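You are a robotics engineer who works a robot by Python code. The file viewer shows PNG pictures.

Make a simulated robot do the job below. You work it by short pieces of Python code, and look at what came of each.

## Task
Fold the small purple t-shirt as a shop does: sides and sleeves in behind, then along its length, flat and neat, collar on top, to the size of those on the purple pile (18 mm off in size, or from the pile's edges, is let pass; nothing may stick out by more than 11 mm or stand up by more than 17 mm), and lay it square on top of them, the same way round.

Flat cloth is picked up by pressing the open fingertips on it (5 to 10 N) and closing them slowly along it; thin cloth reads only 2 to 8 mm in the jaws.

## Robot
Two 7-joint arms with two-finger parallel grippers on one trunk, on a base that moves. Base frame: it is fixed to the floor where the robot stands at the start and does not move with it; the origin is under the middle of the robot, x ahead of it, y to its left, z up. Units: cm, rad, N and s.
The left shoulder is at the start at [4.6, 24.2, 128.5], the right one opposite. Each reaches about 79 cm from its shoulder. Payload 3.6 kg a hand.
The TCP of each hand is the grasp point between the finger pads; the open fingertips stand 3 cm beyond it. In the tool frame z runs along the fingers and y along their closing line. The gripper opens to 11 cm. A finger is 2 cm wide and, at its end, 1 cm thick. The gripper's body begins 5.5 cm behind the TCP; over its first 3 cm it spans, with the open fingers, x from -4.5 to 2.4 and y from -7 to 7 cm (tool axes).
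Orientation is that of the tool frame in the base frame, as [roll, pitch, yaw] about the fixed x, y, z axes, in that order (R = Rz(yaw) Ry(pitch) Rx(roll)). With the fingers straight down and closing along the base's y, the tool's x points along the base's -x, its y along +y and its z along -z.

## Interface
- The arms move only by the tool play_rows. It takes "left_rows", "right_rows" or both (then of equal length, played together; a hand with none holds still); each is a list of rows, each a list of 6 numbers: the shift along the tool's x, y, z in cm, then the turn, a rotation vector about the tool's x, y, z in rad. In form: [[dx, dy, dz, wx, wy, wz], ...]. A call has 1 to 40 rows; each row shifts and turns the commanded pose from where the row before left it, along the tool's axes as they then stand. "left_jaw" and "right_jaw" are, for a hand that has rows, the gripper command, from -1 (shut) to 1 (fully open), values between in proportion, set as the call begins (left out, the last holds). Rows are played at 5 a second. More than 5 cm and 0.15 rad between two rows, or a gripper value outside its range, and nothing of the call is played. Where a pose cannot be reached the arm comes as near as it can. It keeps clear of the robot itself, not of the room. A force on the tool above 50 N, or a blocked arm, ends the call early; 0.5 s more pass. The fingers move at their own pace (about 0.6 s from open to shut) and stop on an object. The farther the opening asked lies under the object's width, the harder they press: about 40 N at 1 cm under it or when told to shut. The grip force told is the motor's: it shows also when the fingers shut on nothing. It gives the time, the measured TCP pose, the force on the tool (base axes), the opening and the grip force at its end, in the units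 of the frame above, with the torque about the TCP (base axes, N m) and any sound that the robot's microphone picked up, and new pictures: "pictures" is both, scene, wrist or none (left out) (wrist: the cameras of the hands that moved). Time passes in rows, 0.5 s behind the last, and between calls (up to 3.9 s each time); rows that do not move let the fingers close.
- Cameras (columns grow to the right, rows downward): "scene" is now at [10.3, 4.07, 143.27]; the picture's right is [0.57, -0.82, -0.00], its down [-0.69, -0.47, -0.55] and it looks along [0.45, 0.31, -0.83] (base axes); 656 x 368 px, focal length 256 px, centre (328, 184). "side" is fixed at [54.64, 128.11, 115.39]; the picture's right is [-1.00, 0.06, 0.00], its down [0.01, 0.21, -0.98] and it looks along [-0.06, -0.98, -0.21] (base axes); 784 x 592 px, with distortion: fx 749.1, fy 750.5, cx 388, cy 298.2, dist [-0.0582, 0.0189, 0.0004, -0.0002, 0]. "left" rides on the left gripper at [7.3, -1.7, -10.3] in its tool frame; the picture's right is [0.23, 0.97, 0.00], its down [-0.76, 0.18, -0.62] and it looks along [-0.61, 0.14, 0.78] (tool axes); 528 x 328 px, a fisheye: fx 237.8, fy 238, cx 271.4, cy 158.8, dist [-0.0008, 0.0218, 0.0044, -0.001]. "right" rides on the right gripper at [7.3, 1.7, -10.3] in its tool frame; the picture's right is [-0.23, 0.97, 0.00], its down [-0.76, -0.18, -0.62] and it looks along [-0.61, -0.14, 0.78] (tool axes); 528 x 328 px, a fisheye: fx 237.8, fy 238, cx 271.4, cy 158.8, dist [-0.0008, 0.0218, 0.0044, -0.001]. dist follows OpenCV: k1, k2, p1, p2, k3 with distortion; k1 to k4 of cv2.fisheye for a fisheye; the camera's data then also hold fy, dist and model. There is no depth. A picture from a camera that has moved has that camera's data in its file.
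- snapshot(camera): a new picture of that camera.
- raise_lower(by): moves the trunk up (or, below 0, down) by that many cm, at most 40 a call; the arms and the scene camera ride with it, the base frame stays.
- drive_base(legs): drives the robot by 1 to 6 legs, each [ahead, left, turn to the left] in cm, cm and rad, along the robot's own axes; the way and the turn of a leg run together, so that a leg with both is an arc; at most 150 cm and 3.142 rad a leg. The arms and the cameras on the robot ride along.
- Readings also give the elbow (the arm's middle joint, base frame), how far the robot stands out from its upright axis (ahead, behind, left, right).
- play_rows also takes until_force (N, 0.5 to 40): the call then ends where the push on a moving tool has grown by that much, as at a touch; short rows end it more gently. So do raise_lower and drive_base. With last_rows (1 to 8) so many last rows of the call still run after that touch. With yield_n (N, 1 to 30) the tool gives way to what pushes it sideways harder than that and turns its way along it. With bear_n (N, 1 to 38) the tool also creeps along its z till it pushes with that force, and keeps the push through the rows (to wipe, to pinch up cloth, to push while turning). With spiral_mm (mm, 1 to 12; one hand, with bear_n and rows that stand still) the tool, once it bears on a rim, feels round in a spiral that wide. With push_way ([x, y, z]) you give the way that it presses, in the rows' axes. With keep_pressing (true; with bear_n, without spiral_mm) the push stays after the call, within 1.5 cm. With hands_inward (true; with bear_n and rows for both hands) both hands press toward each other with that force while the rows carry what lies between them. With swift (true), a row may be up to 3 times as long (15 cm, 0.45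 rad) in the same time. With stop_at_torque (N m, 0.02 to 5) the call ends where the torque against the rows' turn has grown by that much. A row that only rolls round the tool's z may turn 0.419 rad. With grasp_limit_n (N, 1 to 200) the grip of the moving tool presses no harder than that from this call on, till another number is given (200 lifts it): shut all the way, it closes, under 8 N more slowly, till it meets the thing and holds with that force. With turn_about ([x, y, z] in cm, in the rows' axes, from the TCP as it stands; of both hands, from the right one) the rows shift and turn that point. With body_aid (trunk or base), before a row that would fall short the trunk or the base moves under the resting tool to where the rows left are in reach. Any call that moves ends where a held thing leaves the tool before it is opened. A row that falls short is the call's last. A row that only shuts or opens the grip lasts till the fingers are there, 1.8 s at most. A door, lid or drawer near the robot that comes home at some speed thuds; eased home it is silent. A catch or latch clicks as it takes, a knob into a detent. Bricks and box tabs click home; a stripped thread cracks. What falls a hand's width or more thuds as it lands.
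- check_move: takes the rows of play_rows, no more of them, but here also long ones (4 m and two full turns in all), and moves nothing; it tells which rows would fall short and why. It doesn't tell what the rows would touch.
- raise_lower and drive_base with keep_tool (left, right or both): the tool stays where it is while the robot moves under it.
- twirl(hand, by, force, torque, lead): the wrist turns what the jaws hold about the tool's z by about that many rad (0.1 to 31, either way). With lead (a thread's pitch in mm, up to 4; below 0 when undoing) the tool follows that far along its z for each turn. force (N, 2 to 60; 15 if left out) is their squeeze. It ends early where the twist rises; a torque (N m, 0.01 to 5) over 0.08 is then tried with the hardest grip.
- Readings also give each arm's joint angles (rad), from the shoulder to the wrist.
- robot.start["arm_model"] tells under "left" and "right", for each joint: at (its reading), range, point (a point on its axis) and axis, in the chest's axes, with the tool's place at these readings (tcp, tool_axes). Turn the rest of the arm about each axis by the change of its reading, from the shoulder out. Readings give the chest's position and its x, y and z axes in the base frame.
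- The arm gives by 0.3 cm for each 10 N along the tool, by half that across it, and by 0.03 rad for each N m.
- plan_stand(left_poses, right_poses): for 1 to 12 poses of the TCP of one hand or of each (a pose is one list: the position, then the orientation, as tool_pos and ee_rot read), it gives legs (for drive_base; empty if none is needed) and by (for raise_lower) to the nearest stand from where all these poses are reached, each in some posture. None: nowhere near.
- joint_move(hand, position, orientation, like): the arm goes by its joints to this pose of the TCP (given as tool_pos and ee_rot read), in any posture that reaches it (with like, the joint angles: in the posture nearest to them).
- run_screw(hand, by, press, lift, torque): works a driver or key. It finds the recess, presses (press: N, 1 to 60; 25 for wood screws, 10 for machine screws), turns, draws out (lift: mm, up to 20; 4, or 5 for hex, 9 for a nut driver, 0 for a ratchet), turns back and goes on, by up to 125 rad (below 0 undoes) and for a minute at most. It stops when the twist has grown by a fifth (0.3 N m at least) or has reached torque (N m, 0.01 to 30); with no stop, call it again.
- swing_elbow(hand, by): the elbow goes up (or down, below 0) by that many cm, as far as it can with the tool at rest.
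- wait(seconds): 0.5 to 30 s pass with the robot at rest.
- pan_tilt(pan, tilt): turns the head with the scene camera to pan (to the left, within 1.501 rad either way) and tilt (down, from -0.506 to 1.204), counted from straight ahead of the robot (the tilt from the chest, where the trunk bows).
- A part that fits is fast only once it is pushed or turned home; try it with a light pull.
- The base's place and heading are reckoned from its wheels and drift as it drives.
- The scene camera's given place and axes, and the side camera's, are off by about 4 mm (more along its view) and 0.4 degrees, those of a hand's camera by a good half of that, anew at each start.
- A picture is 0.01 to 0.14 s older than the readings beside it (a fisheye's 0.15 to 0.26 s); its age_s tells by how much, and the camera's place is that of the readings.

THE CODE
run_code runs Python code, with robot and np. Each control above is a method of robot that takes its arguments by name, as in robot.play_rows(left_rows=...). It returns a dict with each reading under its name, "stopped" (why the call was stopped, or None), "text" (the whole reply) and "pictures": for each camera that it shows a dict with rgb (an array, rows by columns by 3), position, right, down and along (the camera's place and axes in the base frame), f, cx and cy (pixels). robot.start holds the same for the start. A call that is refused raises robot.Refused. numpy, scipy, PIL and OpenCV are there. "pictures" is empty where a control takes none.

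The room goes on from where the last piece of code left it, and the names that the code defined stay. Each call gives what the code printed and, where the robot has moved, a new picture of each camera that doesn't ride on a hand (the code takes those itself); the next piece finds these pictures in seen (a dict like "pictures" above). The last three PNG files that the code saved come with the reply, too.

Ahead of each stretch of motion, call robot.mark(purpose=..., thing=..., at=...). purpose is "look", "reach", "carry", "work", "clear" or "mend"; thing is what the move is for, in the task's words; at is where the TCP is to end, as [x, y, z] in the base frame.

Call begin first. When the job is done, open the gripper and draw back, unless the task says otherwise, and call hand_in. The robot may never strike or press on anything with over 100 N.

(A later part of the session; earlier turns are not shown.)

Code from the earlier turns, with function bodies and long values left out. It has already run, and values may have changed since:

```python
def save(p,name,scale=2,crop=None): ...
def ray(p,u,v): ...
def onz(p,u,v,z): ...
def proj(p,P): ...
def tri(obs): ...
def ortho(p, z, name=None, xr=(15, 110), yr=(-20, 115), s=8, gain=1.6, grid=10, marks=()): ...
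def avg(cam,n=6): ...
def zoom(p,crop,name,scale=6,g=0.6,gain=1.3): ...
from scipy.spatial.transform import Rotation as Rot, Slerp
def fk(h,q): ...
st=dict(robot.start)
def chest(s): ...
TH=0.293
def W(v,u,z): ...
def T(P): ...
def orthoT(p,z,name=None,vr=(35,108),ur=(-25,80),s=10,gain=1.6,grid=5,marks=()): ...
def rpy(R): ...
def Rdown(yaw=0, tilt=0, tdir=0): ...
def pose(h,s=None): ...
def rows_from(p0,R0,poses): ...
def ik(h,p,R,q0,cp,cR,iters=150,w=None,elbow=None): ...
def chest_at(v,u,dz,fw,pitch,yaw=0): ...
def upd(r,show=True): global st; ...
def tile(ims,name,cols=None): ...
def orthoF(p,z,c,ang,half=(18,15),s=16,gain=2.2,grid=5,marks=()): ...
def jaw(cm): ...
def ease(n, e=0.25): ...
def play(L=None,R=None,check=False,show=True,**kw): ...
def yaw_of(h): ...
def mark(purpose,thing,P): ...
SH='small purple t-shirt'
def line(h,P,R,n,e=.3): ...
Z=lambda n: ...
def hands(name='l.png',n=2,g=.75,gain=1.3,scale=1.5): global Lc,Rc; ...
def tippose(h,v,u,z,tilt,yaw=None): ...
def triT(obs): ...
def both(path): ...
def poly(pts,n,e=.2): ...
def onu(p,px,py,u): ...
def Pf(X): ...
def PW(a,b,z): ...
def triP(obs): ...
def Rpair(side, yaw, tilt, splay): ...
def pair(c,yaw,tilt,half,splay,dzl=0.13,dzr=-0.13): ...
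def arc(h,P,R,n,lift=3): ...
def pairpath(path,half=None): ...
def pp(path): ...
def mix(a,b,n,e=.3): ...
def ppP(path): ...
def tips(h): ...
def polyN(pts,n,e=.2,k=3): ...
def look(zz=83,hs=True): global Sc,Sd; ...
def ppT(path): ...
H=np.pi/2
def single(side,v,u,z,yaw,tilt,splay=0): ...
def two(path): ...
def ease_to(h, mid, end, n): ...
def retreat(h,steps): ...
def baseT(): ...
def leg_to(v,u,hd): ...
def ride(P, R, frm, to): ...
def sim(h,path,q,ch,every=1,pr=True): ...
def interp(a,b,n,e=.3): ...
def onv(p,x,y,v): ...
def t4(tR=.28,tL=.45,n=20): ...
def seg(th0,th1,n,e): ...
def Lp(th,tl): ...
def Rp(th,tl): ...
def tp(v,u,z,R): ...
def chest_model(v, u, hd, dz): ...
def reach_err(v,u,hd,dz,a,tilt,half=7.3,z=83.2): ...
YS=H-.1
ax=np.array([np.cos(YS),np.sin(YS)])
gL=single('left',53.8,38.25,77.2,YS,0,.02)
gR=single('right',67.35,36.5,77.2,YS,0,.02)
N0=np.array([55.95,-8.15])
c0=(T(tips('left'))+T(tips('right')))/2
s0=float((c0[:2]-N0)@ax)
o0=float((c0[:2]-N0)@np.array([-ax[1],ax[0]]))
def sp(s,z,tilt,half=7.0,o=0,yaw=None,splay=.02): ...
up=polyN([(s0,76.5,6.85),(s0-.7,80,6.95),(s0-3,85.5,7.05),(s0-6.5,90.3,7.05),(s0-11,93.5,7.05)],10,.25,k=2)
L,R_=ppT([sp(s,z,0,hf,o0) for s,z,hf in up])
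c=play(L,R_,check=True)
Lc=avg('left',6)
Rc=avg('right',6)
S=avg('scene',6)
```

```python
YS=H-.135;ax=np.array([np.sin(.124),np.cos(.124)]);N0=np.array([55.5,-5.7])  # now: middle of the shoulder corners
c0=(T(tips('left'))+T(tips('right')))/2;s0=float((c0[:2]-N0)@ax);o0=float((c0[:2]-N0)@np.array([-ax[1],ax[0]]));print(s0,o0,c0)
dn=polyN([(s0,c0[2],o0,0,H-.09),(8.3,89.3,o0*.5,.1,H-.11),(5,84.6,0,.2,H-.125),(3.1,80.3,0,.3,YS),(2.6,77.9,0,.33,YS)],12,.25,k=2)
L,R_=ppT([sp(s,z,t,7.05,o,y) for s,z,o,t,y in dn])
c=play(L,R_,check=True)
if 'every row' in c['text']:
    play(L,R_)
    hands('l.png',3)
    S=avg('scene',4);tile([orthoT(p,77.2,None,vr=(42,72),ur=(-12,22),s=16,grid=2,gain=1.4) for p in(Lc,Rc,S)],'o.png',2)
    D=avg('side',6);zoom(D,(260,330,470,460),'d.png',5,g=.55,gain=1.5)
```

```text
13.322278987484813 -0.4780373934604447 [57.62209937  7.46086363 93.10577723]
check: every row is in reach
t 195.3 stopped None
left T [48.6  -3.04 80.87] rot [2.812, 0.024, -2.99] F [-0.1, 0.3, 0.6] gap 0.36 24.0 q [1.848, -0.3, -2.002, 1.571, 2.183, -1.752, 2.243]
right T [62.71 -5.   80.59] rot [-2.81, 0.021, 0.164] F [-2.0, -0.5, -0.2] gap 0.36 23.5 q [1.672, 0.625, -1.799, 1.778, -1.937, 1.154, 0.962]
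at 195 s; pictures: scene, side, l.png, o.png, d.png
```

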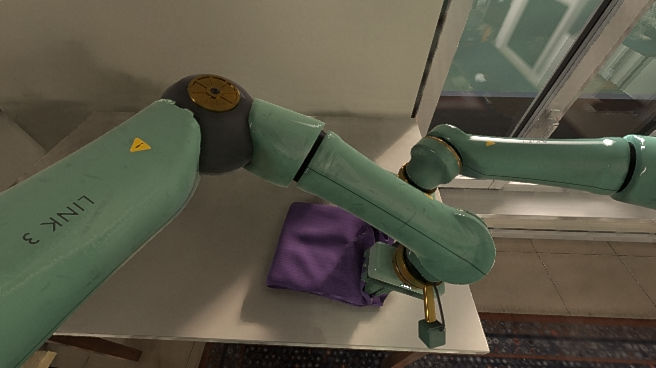

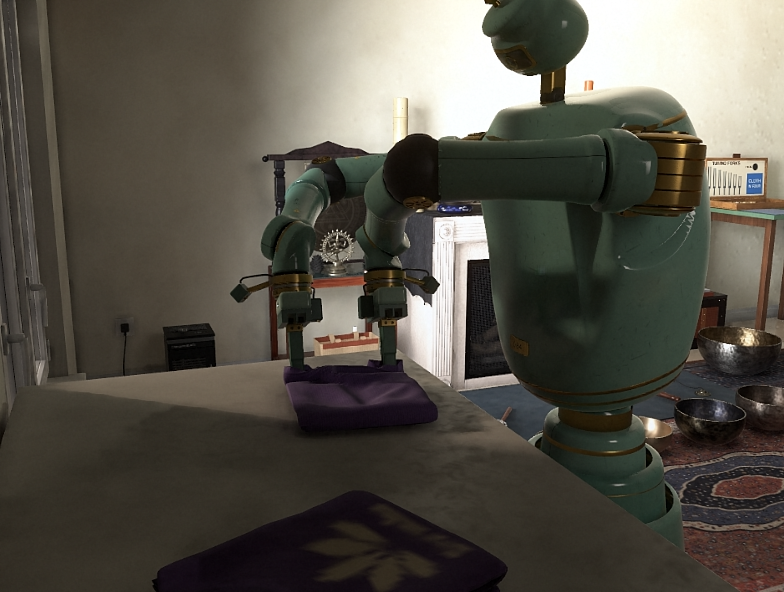

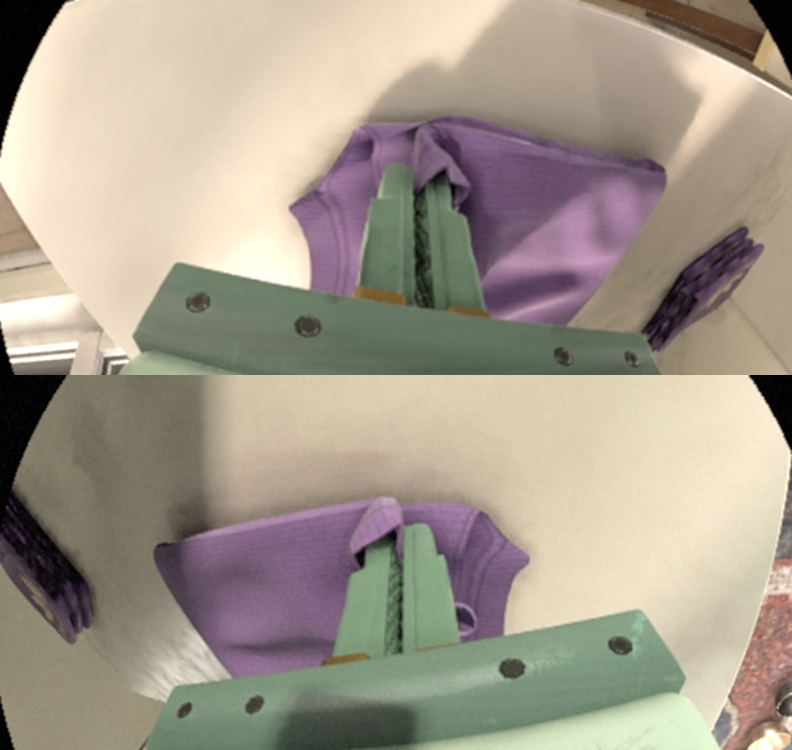

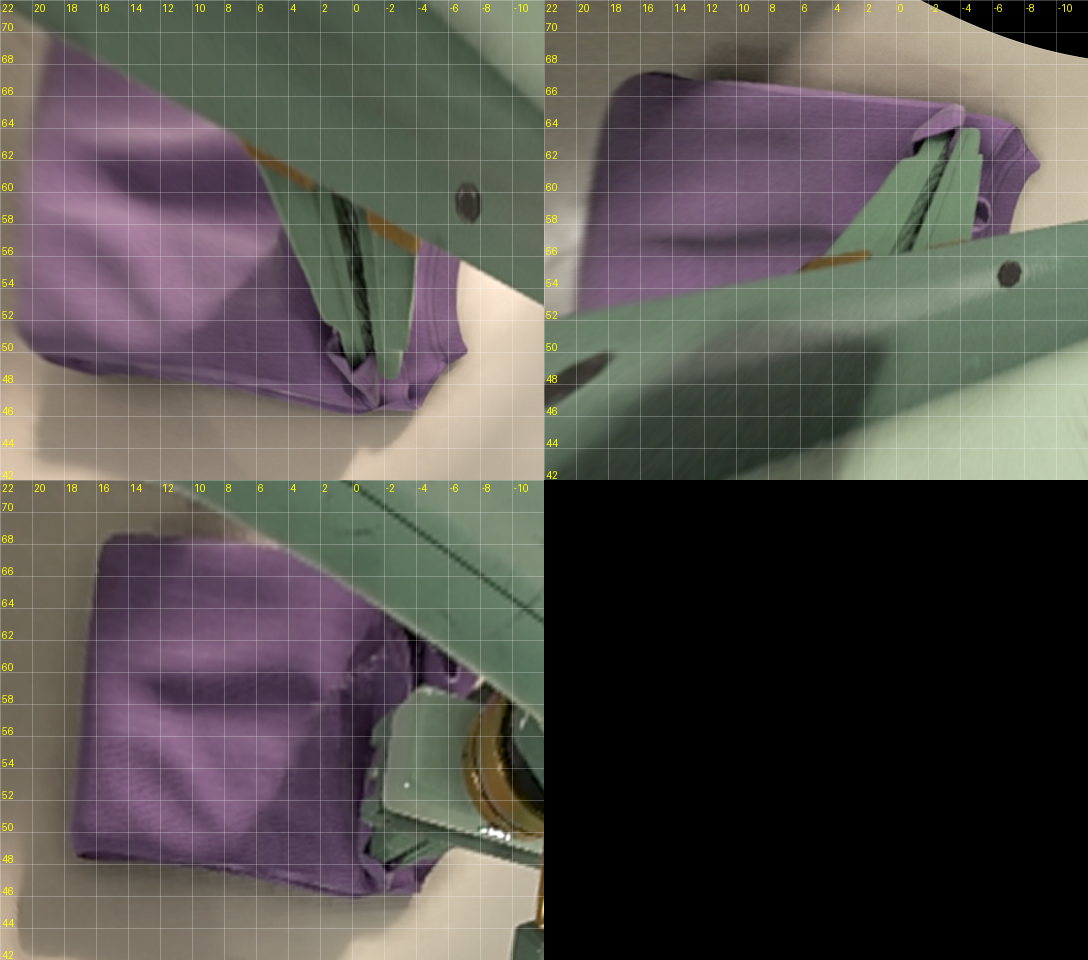

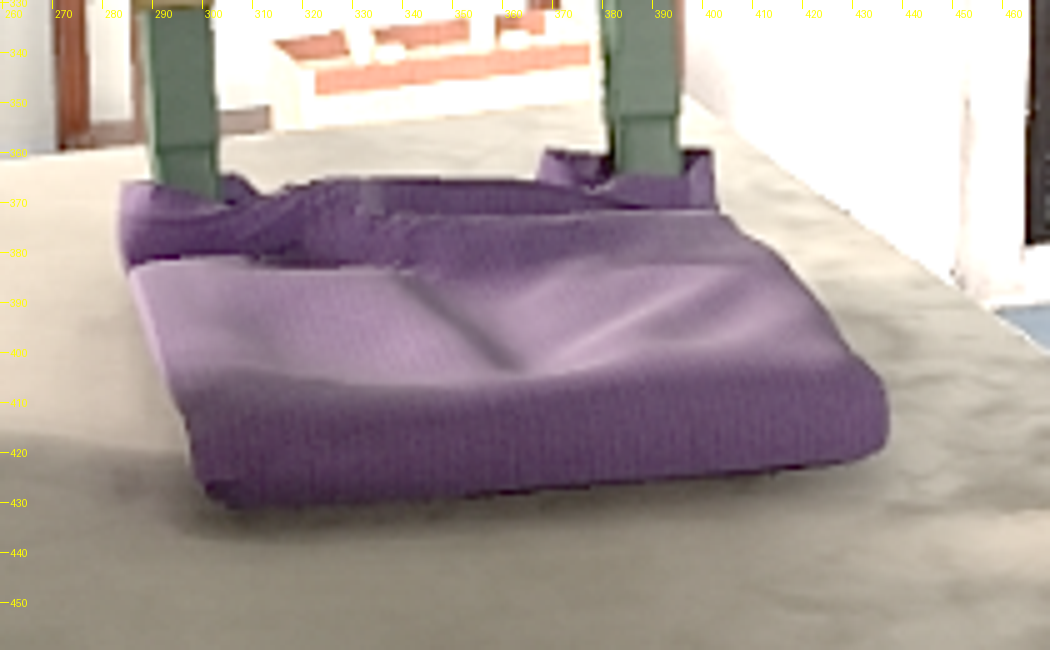

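```python
path=[sp(1.5,78.1,.28,7.05),sp(.6,78.2,.2,7.05),sp(.3,78.2,.1,7.05),sp(.3,78.1,.03,7.05),sp(.3,78.0,0,7.05)]
L,R_=ppT(path)
mark('reach',SH,L[-1][0])
play(L,R_,left_jaw=jaw(5.2),right_jaw=jaw(5.2))
hands('l.png',4,scale=2)
S=avg('scene',4);tile([orthoT(p,77.0,None,vr=(42,72),ur=(-12,22),s=16,grid=2,gain=1.4) for p in(Lc,Rc,S)],'o.png',2)
D=avg('side',6);zoom(D,(260,330,470,460),'d.png',5,g=.55,gain=1.5)
```

```text
t 196.7 stopped None
left T [48.49 -4.42 81.14] rot [3.138, 0.019, -2.985] F [0.1, 0.1, 0.3] gap 5.23 0.1 q [1.763, -0.101, -1.885, 1.745, 1.902, -1.52, 2.175]
right T [62.62 -6.33 80.91] rot [3.142, 0.017, 0.16] F [-1.7, 0.1, -0.5] gap 5.23 0.1 q [1.812, 0.457, -1.939, 1.707, -2.005, 1.438, 0.974]
at 197 s; pictures: scene, side, l.png, o.png, d.png
```

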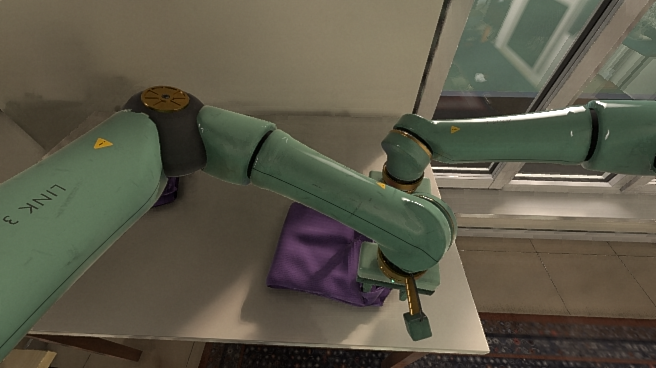

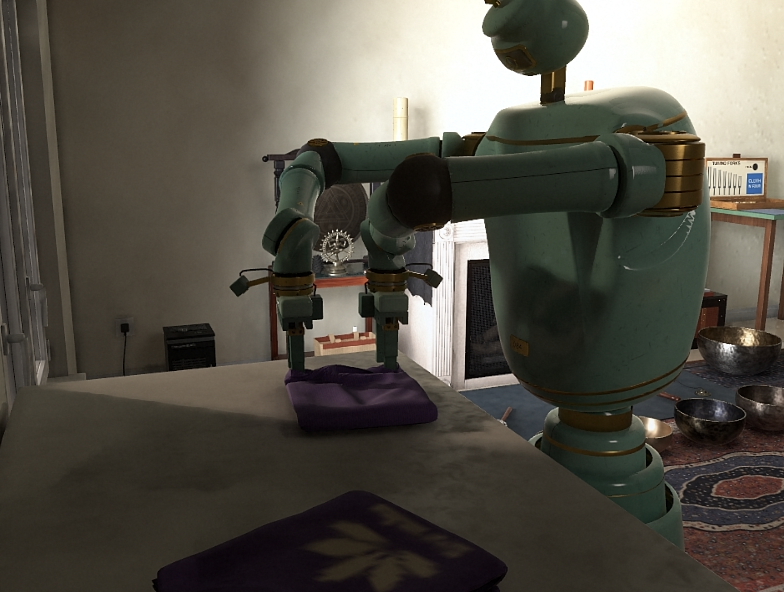

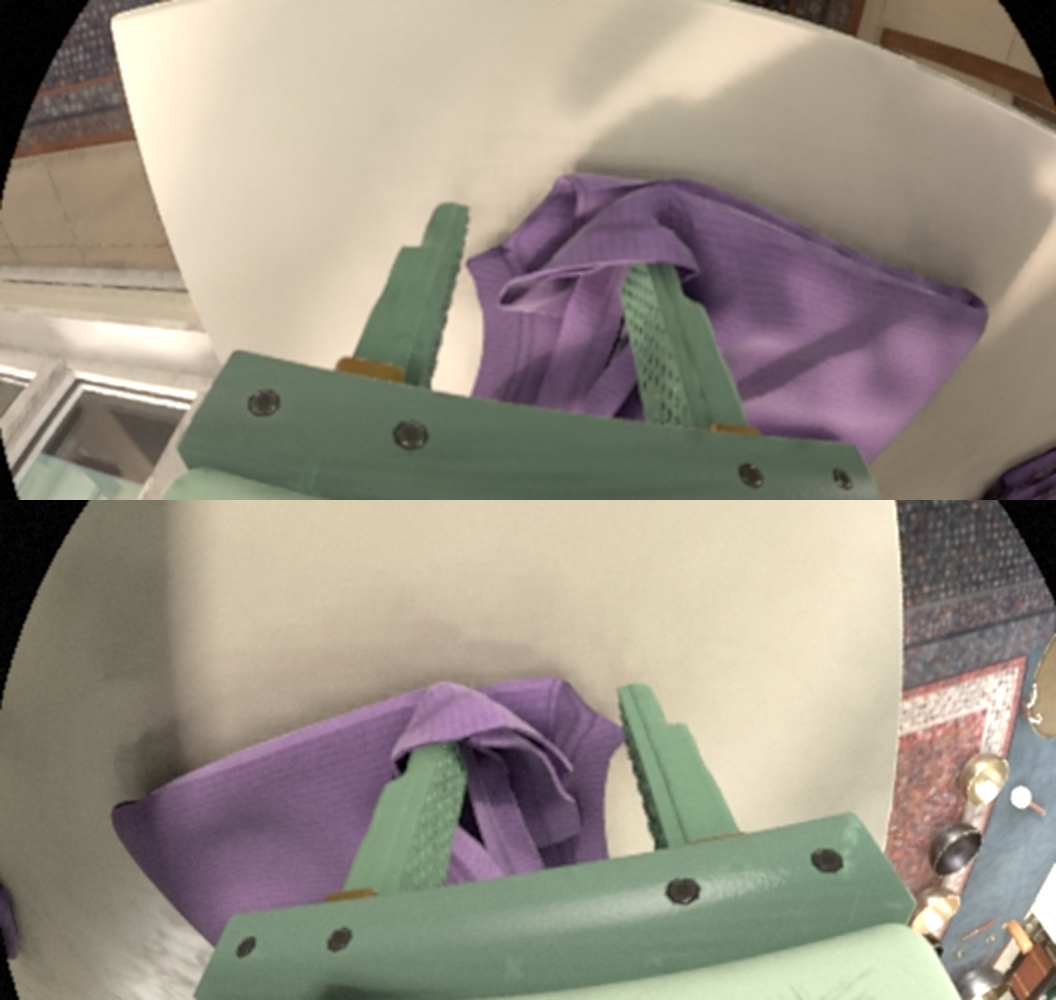

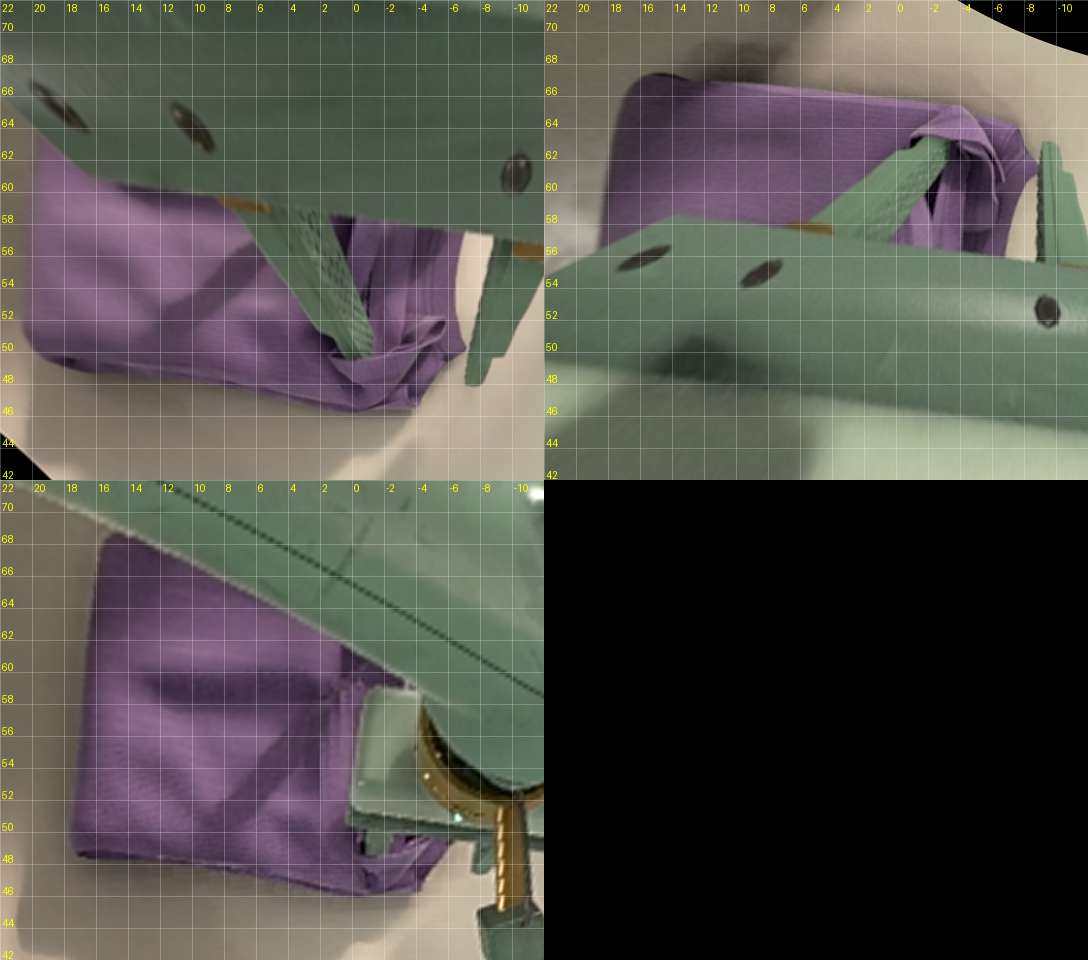

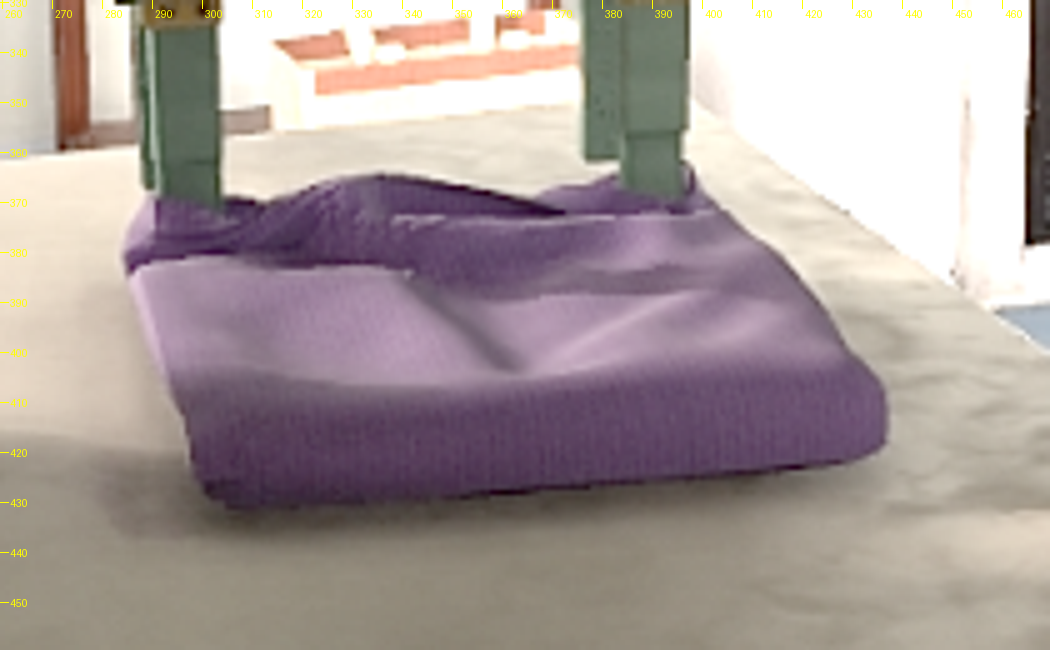

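```python
Lc=avg('left',8);Rc=avg('right',8);S=avg('scene',8)
zoom(Lc,(220,70,400,220),'a.png',6,g=.9,gain=1.2)
zoom(Rc,(160,70,340,200),'b.png',6,g=.9,gain=1.25)
zoom(S,(300,205,410,315),'c.png',8,g=.65,gain=1.7)
```

```text
at 197 s; pictures: a.png, b.png, c.png
```

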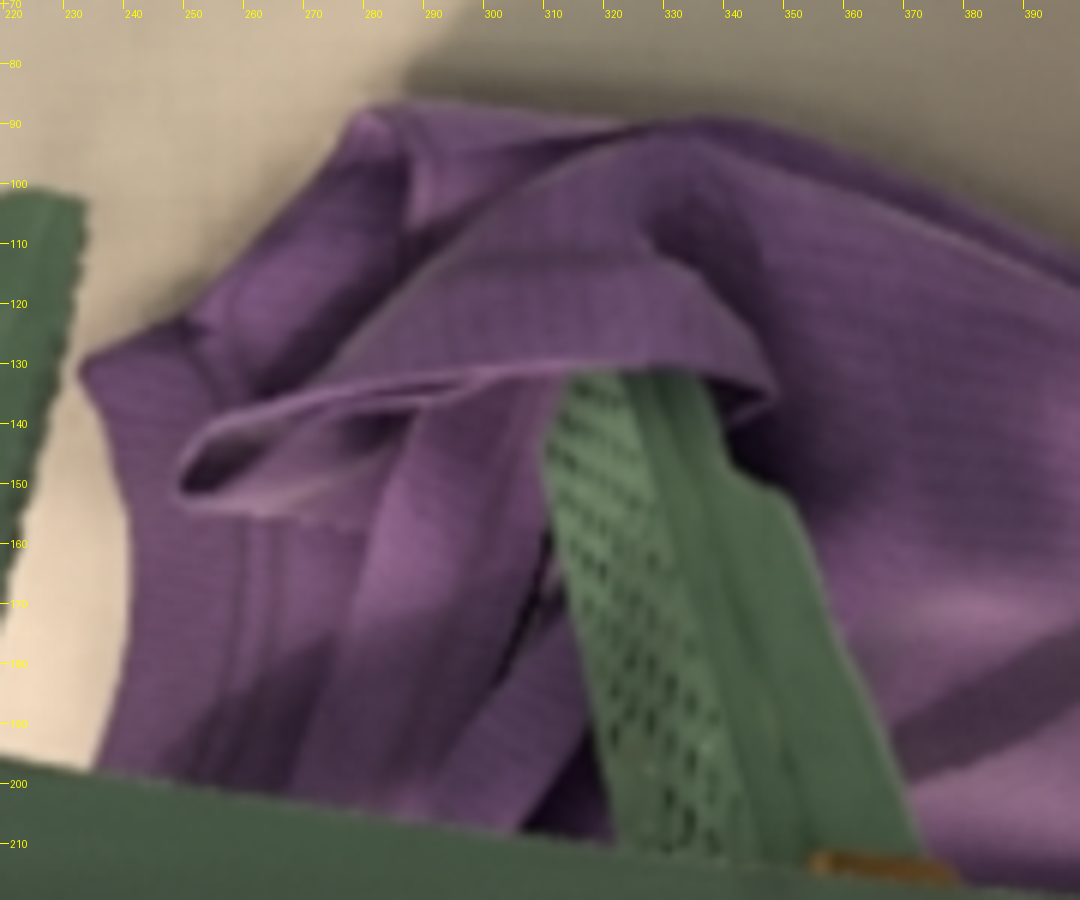

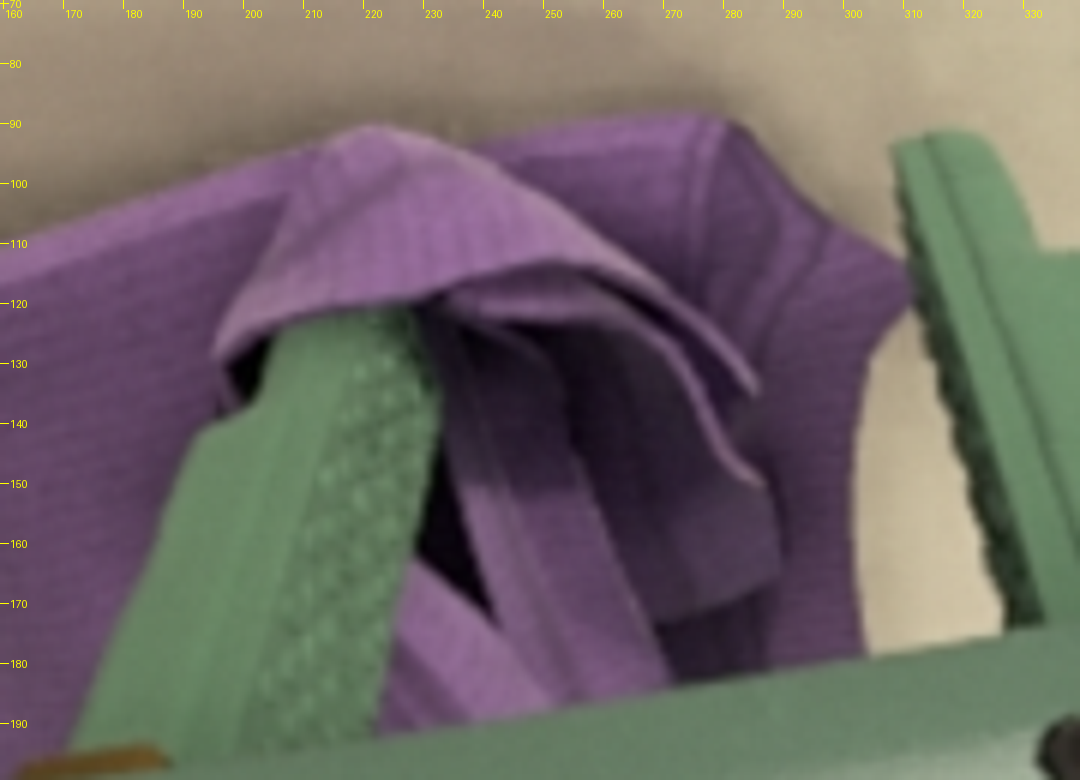

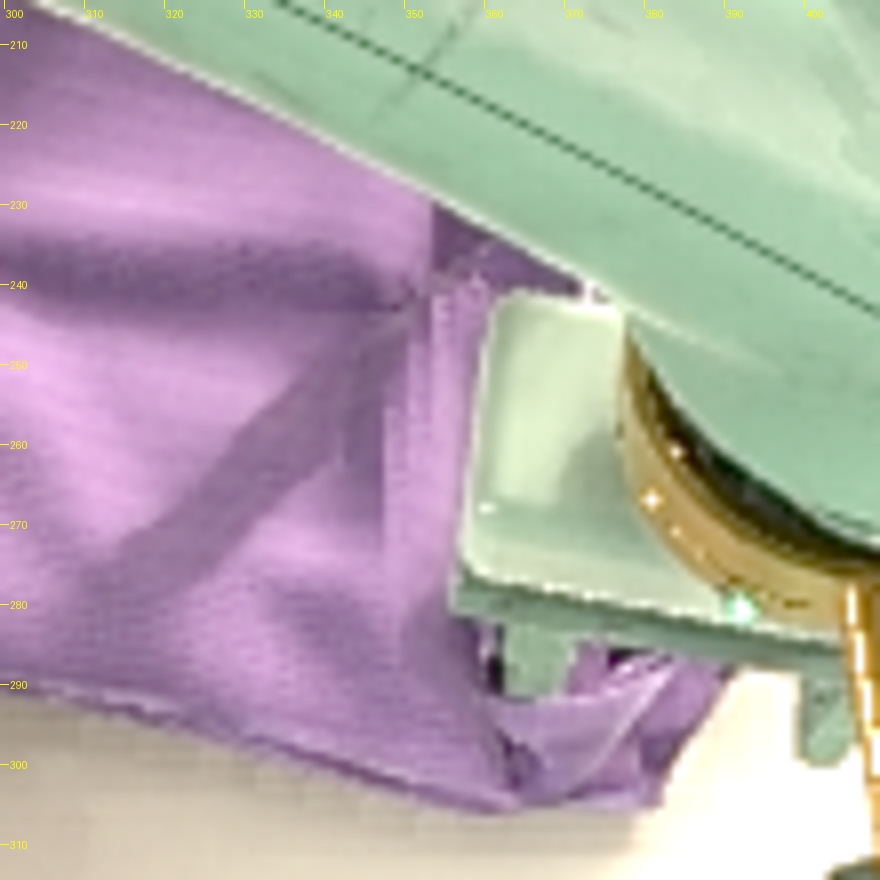

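```python
path=[sp(.1,78.8,0,7.0),sp(-.1,80.2,0,7.0),sp(.1,81.6,0,6.95),sp(1,82.6,0,6.9),sp(2.3,82.9,0,6.9),sp(3.3,82.9,0,6.9)]
L,R_=ppT(path)
mark('mend',SH,L[-1][0])
play(L,R_)
hands('l.png',4,scale=2)
S=avg('scene',4);tile([orthoT(p,77.5,None,vr=(42,72),ur=(-12,22),s=16,grid=2,gain=1.4) for p in(Lc,Rc,S)],'o.png',2)
D=avg('side',6);zoom(D,(260,330,470,460),'d.png',5,g=.55,gain=1.5)
```

```text
t 198.6 stopped None
left T [49.05 -1.45 85.97] rot [-3.136, 0.019, -2.984] F [0.1, -0.3, -0.2] gap 5.23 0.1 q [1.864, 0.016, -1.819, 1.881, 1.998, -1.566, 2.183]
right T [62.74 -3.32 85.77] rot [3.14, 0.017, 0.16] F [-1.8, 0.0, -1.3] gap 5.23 0.0 q [1.892, 0.389, -1.888, 1.696, -1.948, 1.529, 0.97]
at 199 s; pictures: scene, side, l.png, o.png, d.png
```

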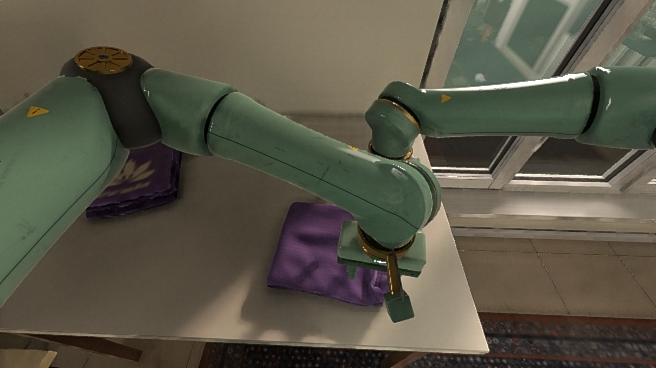

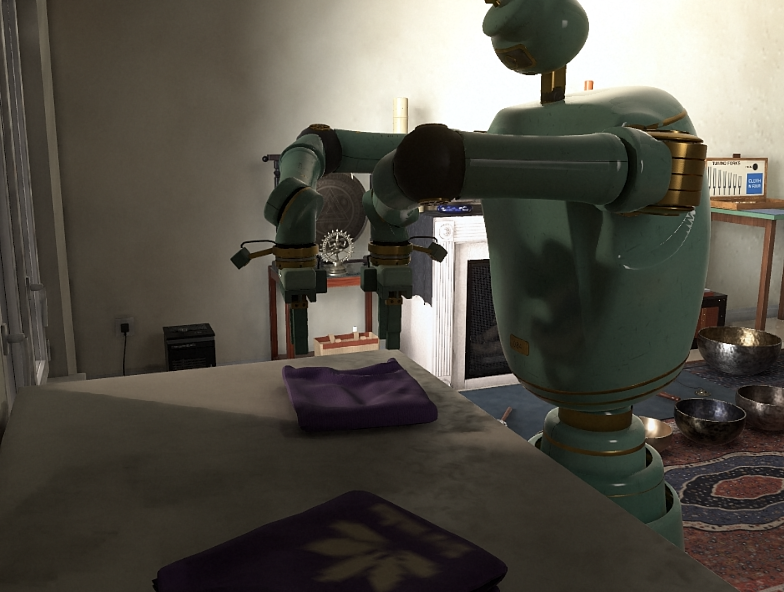

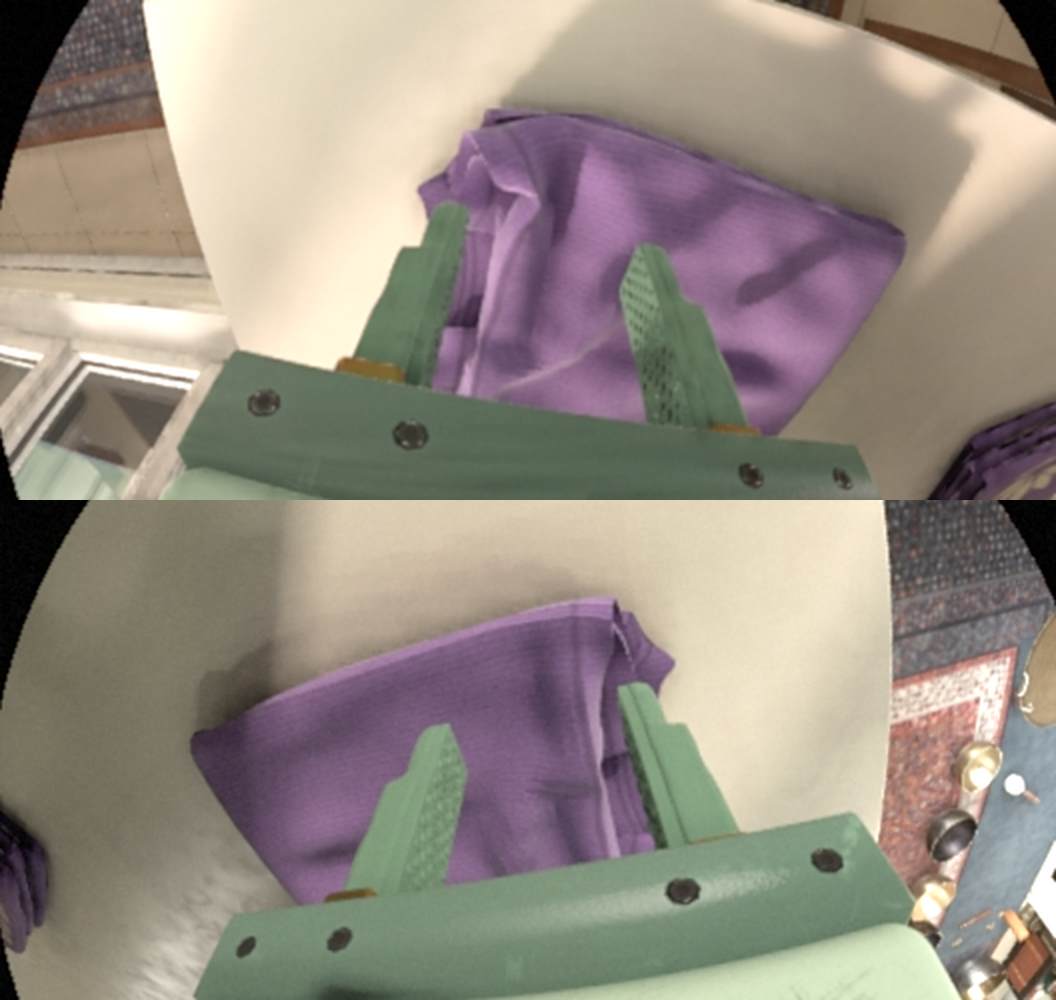

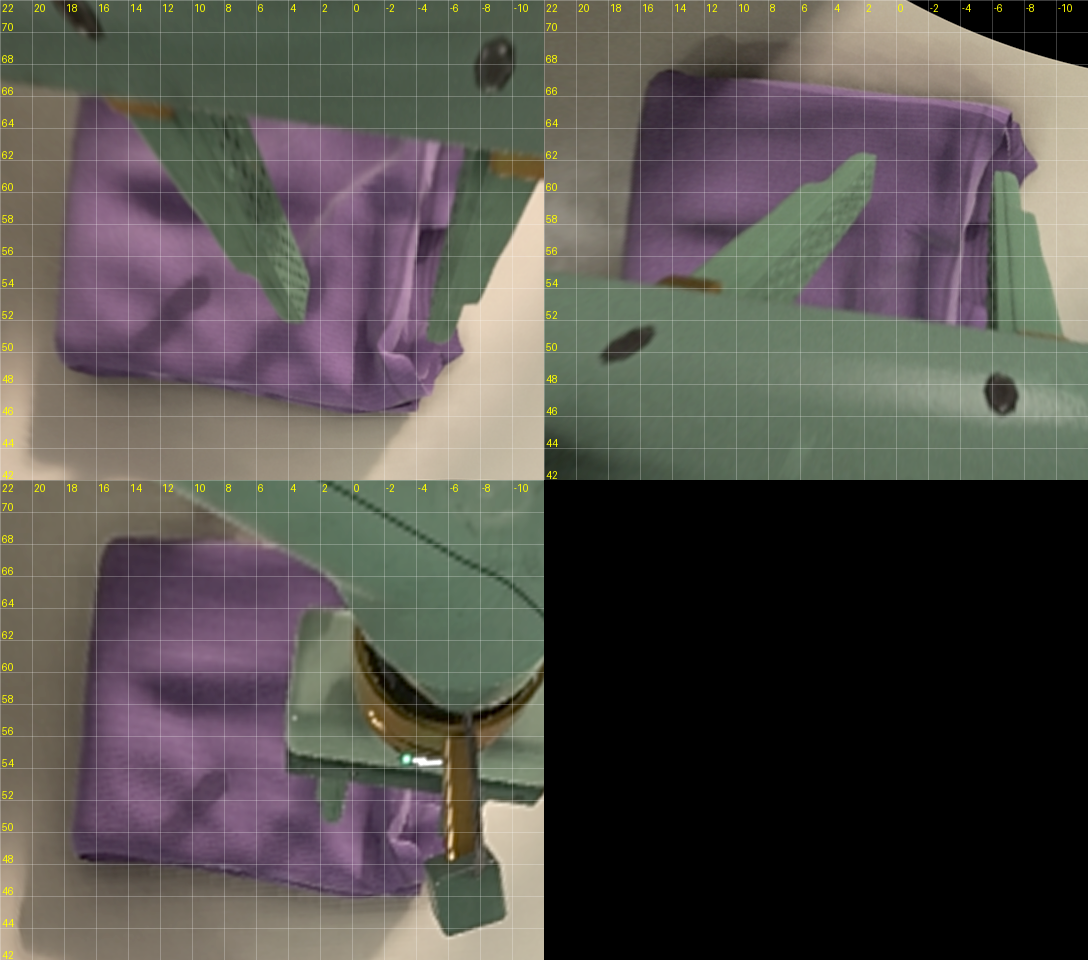

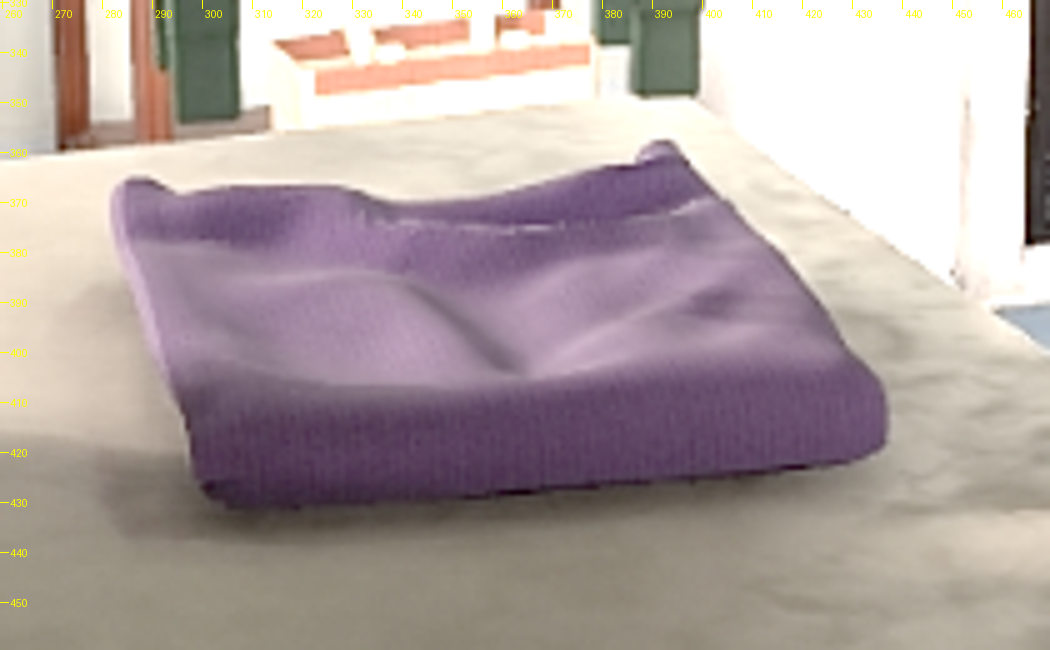

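```python
YG=H-.16;ag=np.array([np.cos(YG),np.sin(YG)])
CL=np.array([48.2,-3.85]);CR=np.array([62.7,-6.45])
def gp(side,d,z,tilt):
    c=(CL if side=='left' else CR)+d*ag;return single(side,c[0],c[1],z,YG,tilt,0.0)
steps=[(2.3,82.0,.03),(1.9,80.6,.07),(1.3,79.4,.1),(.6,78.5,.12),(.15,77.9,.12),(0,77.5,.12)]
L=[gp('left',*s) for s in steps];R_=[gp('right',*s) for s in steps]
mark('reach',SH,L[-1][0])
play(L,R_,left_jaw=jaw(5.0),right_jaw=jaw(5.3),show=False)
r=upd(robot.play_rows(left_rows=Z(8),right_rows=Z(8),bear_n=8))
def load():
    for h in('left','right'):
        p,R=pose(h);print(h,'tips',T(tips(h)).round(2),'F',st[h+'_force'],'torque(table)',T(np.array(st[h+'_ft_torque'])).round(3),'gap',st[h+'_finger_gap'])
load()
hands('l.png',4,scale=2)
```

```text
t 202.2 stopped None
left T [48.07 -4.13 79.59] rot [3.014, 0.002, -3.007] F [0.8, -0.5, 7.8] gap 4.94 0.0 q [1.763, -0.188, -1.946, 1.656, 1.988, -1.59, 2.166]
right T [62.64 -6.7  79.38] rot [-3.019, 0.005, 0.129] F [-2.6, -0.9, 9.3] gap 5.26 0.7 q [1.726, 0.543, -1.888, 1.738, -2.035, 1.314, 1.016]
left tips [48.13 -3.75 76.61] F [0.8, -0.5, 7.8] torque(table) [ 0.142 -0.085 -0.02 ] gap 4.94
right tips [62.69 -6.33 76.4 ] F [-2.6, -0.9, 9.3] torque(table) [-0.059 -0.16   0.   ] gap 5.26
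at 202 s; pictures: scene, side, l.png
```

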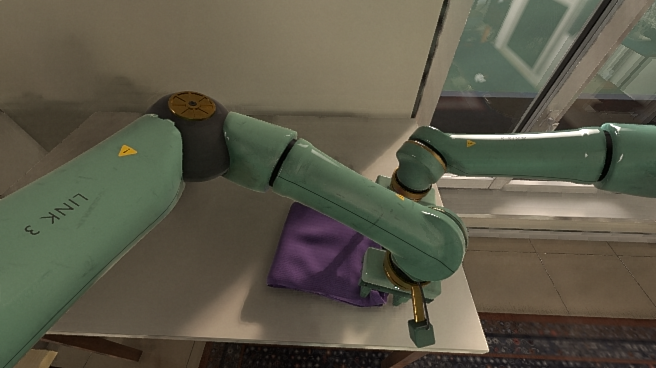

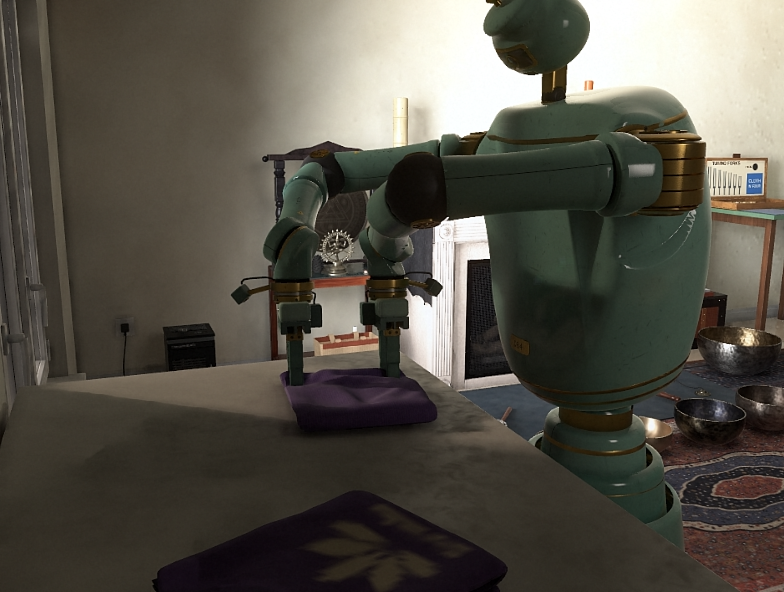

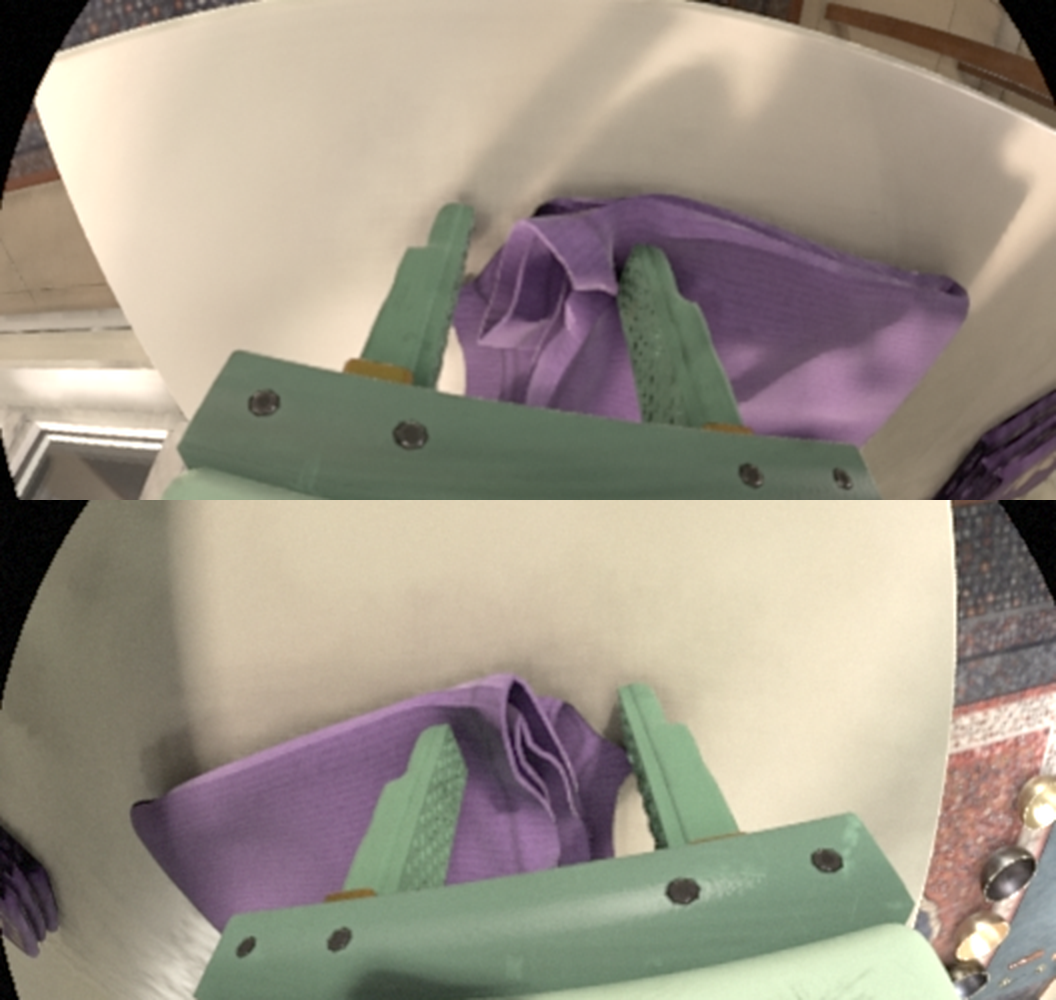

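```python
def tiltrows(dth,n):
    out={}
    for h in('left','right'):
        p,R=pose(h);tip=p+3*R[:,2];l=np.array([-np.sin(TH+YG),np.cos(TH+YG),0]);ps=[]
        for i in range(n):
            Q=Rot.from_rotvec(-dth*min(1,(i+1)/(n-1))*l).as_matrix()@R;ps.append((tip-3*Q[:,2],Q))
        out[h+'_rows']=rows_from(p,R,ps)
    return out
upd(robot.play_rows(**tiltrows(.07,3),bear_n=8,left_jaw=jaw(3.9),right_jaw=jaw(4.1)),False);load()
upd(robot.play_rows(**tiltrows(.08,3),bear_n=8,left_jaw=jaw(2.7),right_jaw=jaw(2.8)),False);load()
Lc=avg('left',5);Rc=avg('right',5)
zoom(Lc,(200,70,380,220),'a.png',5,g=.9,gain=1.2)
zoom(Rc,(180,70,360,200),'b.png',5,g=.9,gain=1.25)
```

```text
left tips [48.17 -3.56 76.73] F [-1.8, 3.4, 9.7] torque(table) [-0.068 -0.053  0.02 ] gap 3.86
right tips [62.72 -6.28 76.54] F [-1.2, -1.2, 9.5] torque(table) [-0.264 -0.182 -0.02 ] gap 4.2
left tips [48.11 -3.72 76.77] F [-3.0, 2.3, 11.2] torque(table) [-0.068  0.052  0.02 ] gap 2.45
right tips [62.69 -6.45 76.6 ] F [-1.2, -3.5, 9.0] torque(table) [-0.259 -0.131 -0.04 ] gap 2.74
at 205 s; pictures: scene, side, a.png, b.png
```

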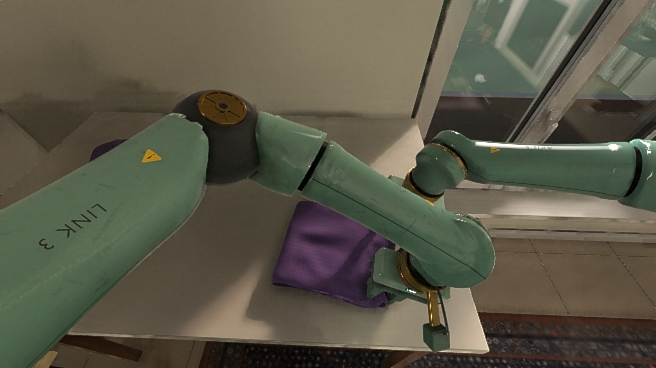

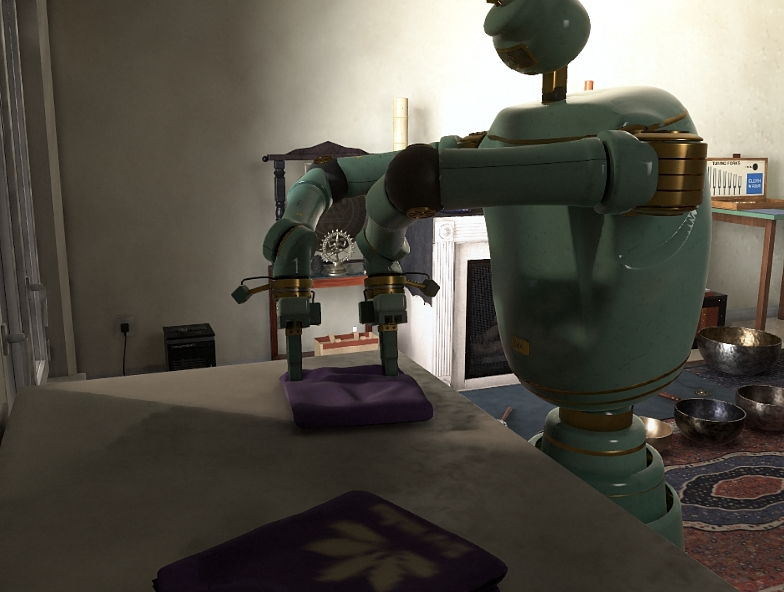

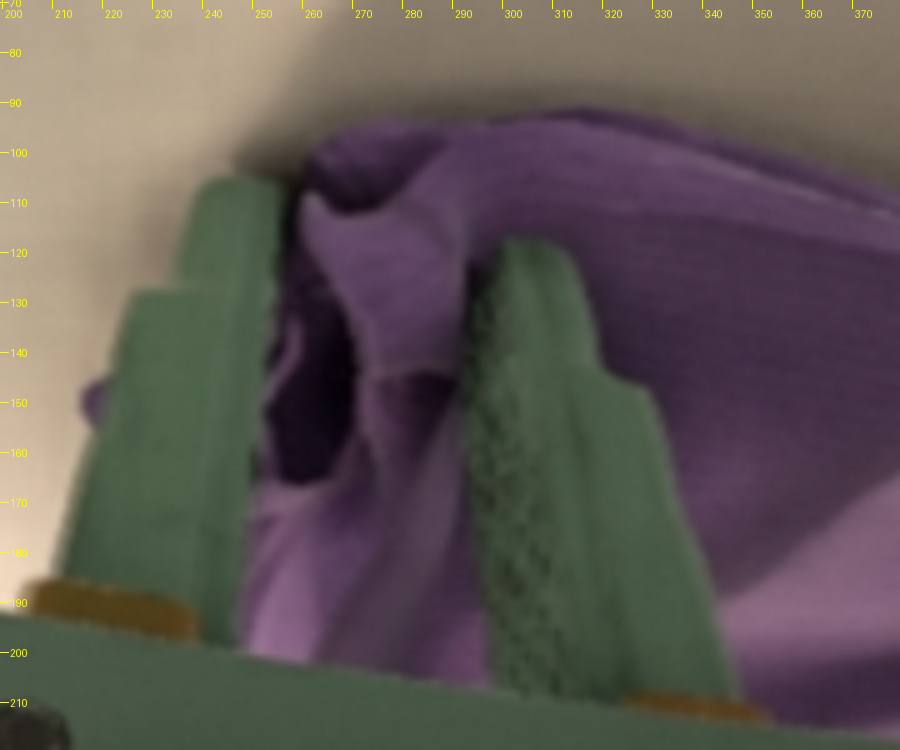

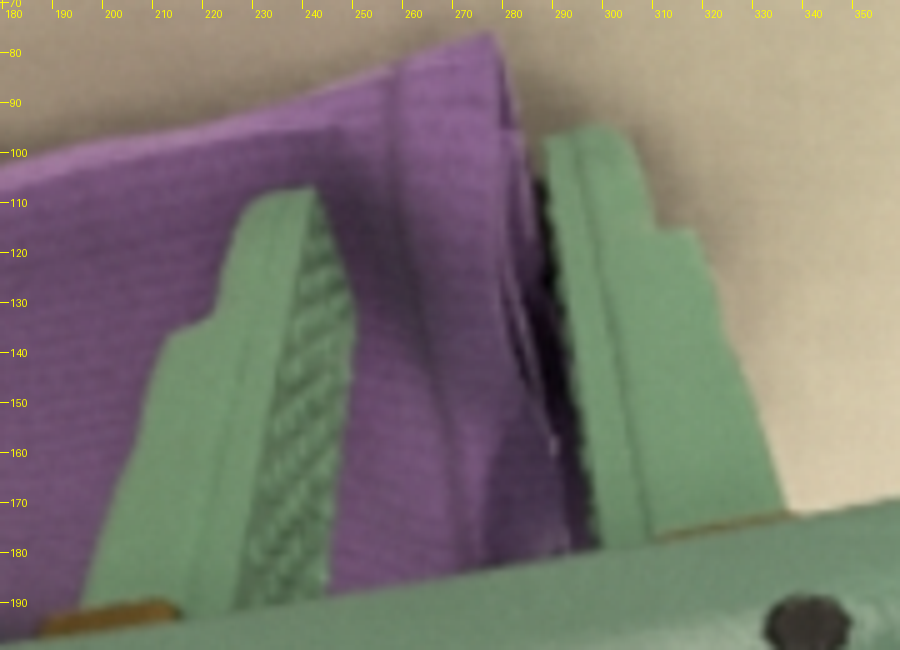

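```python
rw=tiltrows(.04,3)
for k in rw: rw[k]=rw[k]+Z(3)
upd(robot.play_rows(**rw,bear_n=8,left_jaw=-1,right_jaw=-1,grasp_limit_n=25));load()
Lc=avg('left',5);Rc=avg('right',5)
zoom(Lc,(200,60,380,220),'a.png',5,g=.9,gain=1.2)
zoom(Rc,(180,60,360,200),'b.png',5,g=.9,gain=1.25)
```

```text
t 206.4 stopped None
left T [48.04 -4.62 79.68] rot [2.82, -0.002, -3.009] F [-1.0, 2.6, 12.0] gap 0.84 18.8 q [1.805, -0.351, -2.016, 1.489, 2.183, -1.74, 2.187]
right T [62.58 -7.18 79.39] rot [-2.824, 0.0, 0.135] F [-1.3, -0.6, 8.6] gap 0.74 23.7 q [1.641, 0.679, -1.803, 1.798, -1.99, 1.141, 0.977]
left tips [48.19 -3.69 76.83] F [-1.0, 2.6, 12.0] torque(table) [ 0.152 -0.119  0.01 ] gap 0.84
right tips [62.73 -6.26 76.54] F [-1.3, -0.6, 8.6] torque(table) [ 0.161 -0.195 -0.06 ] gap 0.74
at 206 s; pictures: scene, side, a.png, b.png
```

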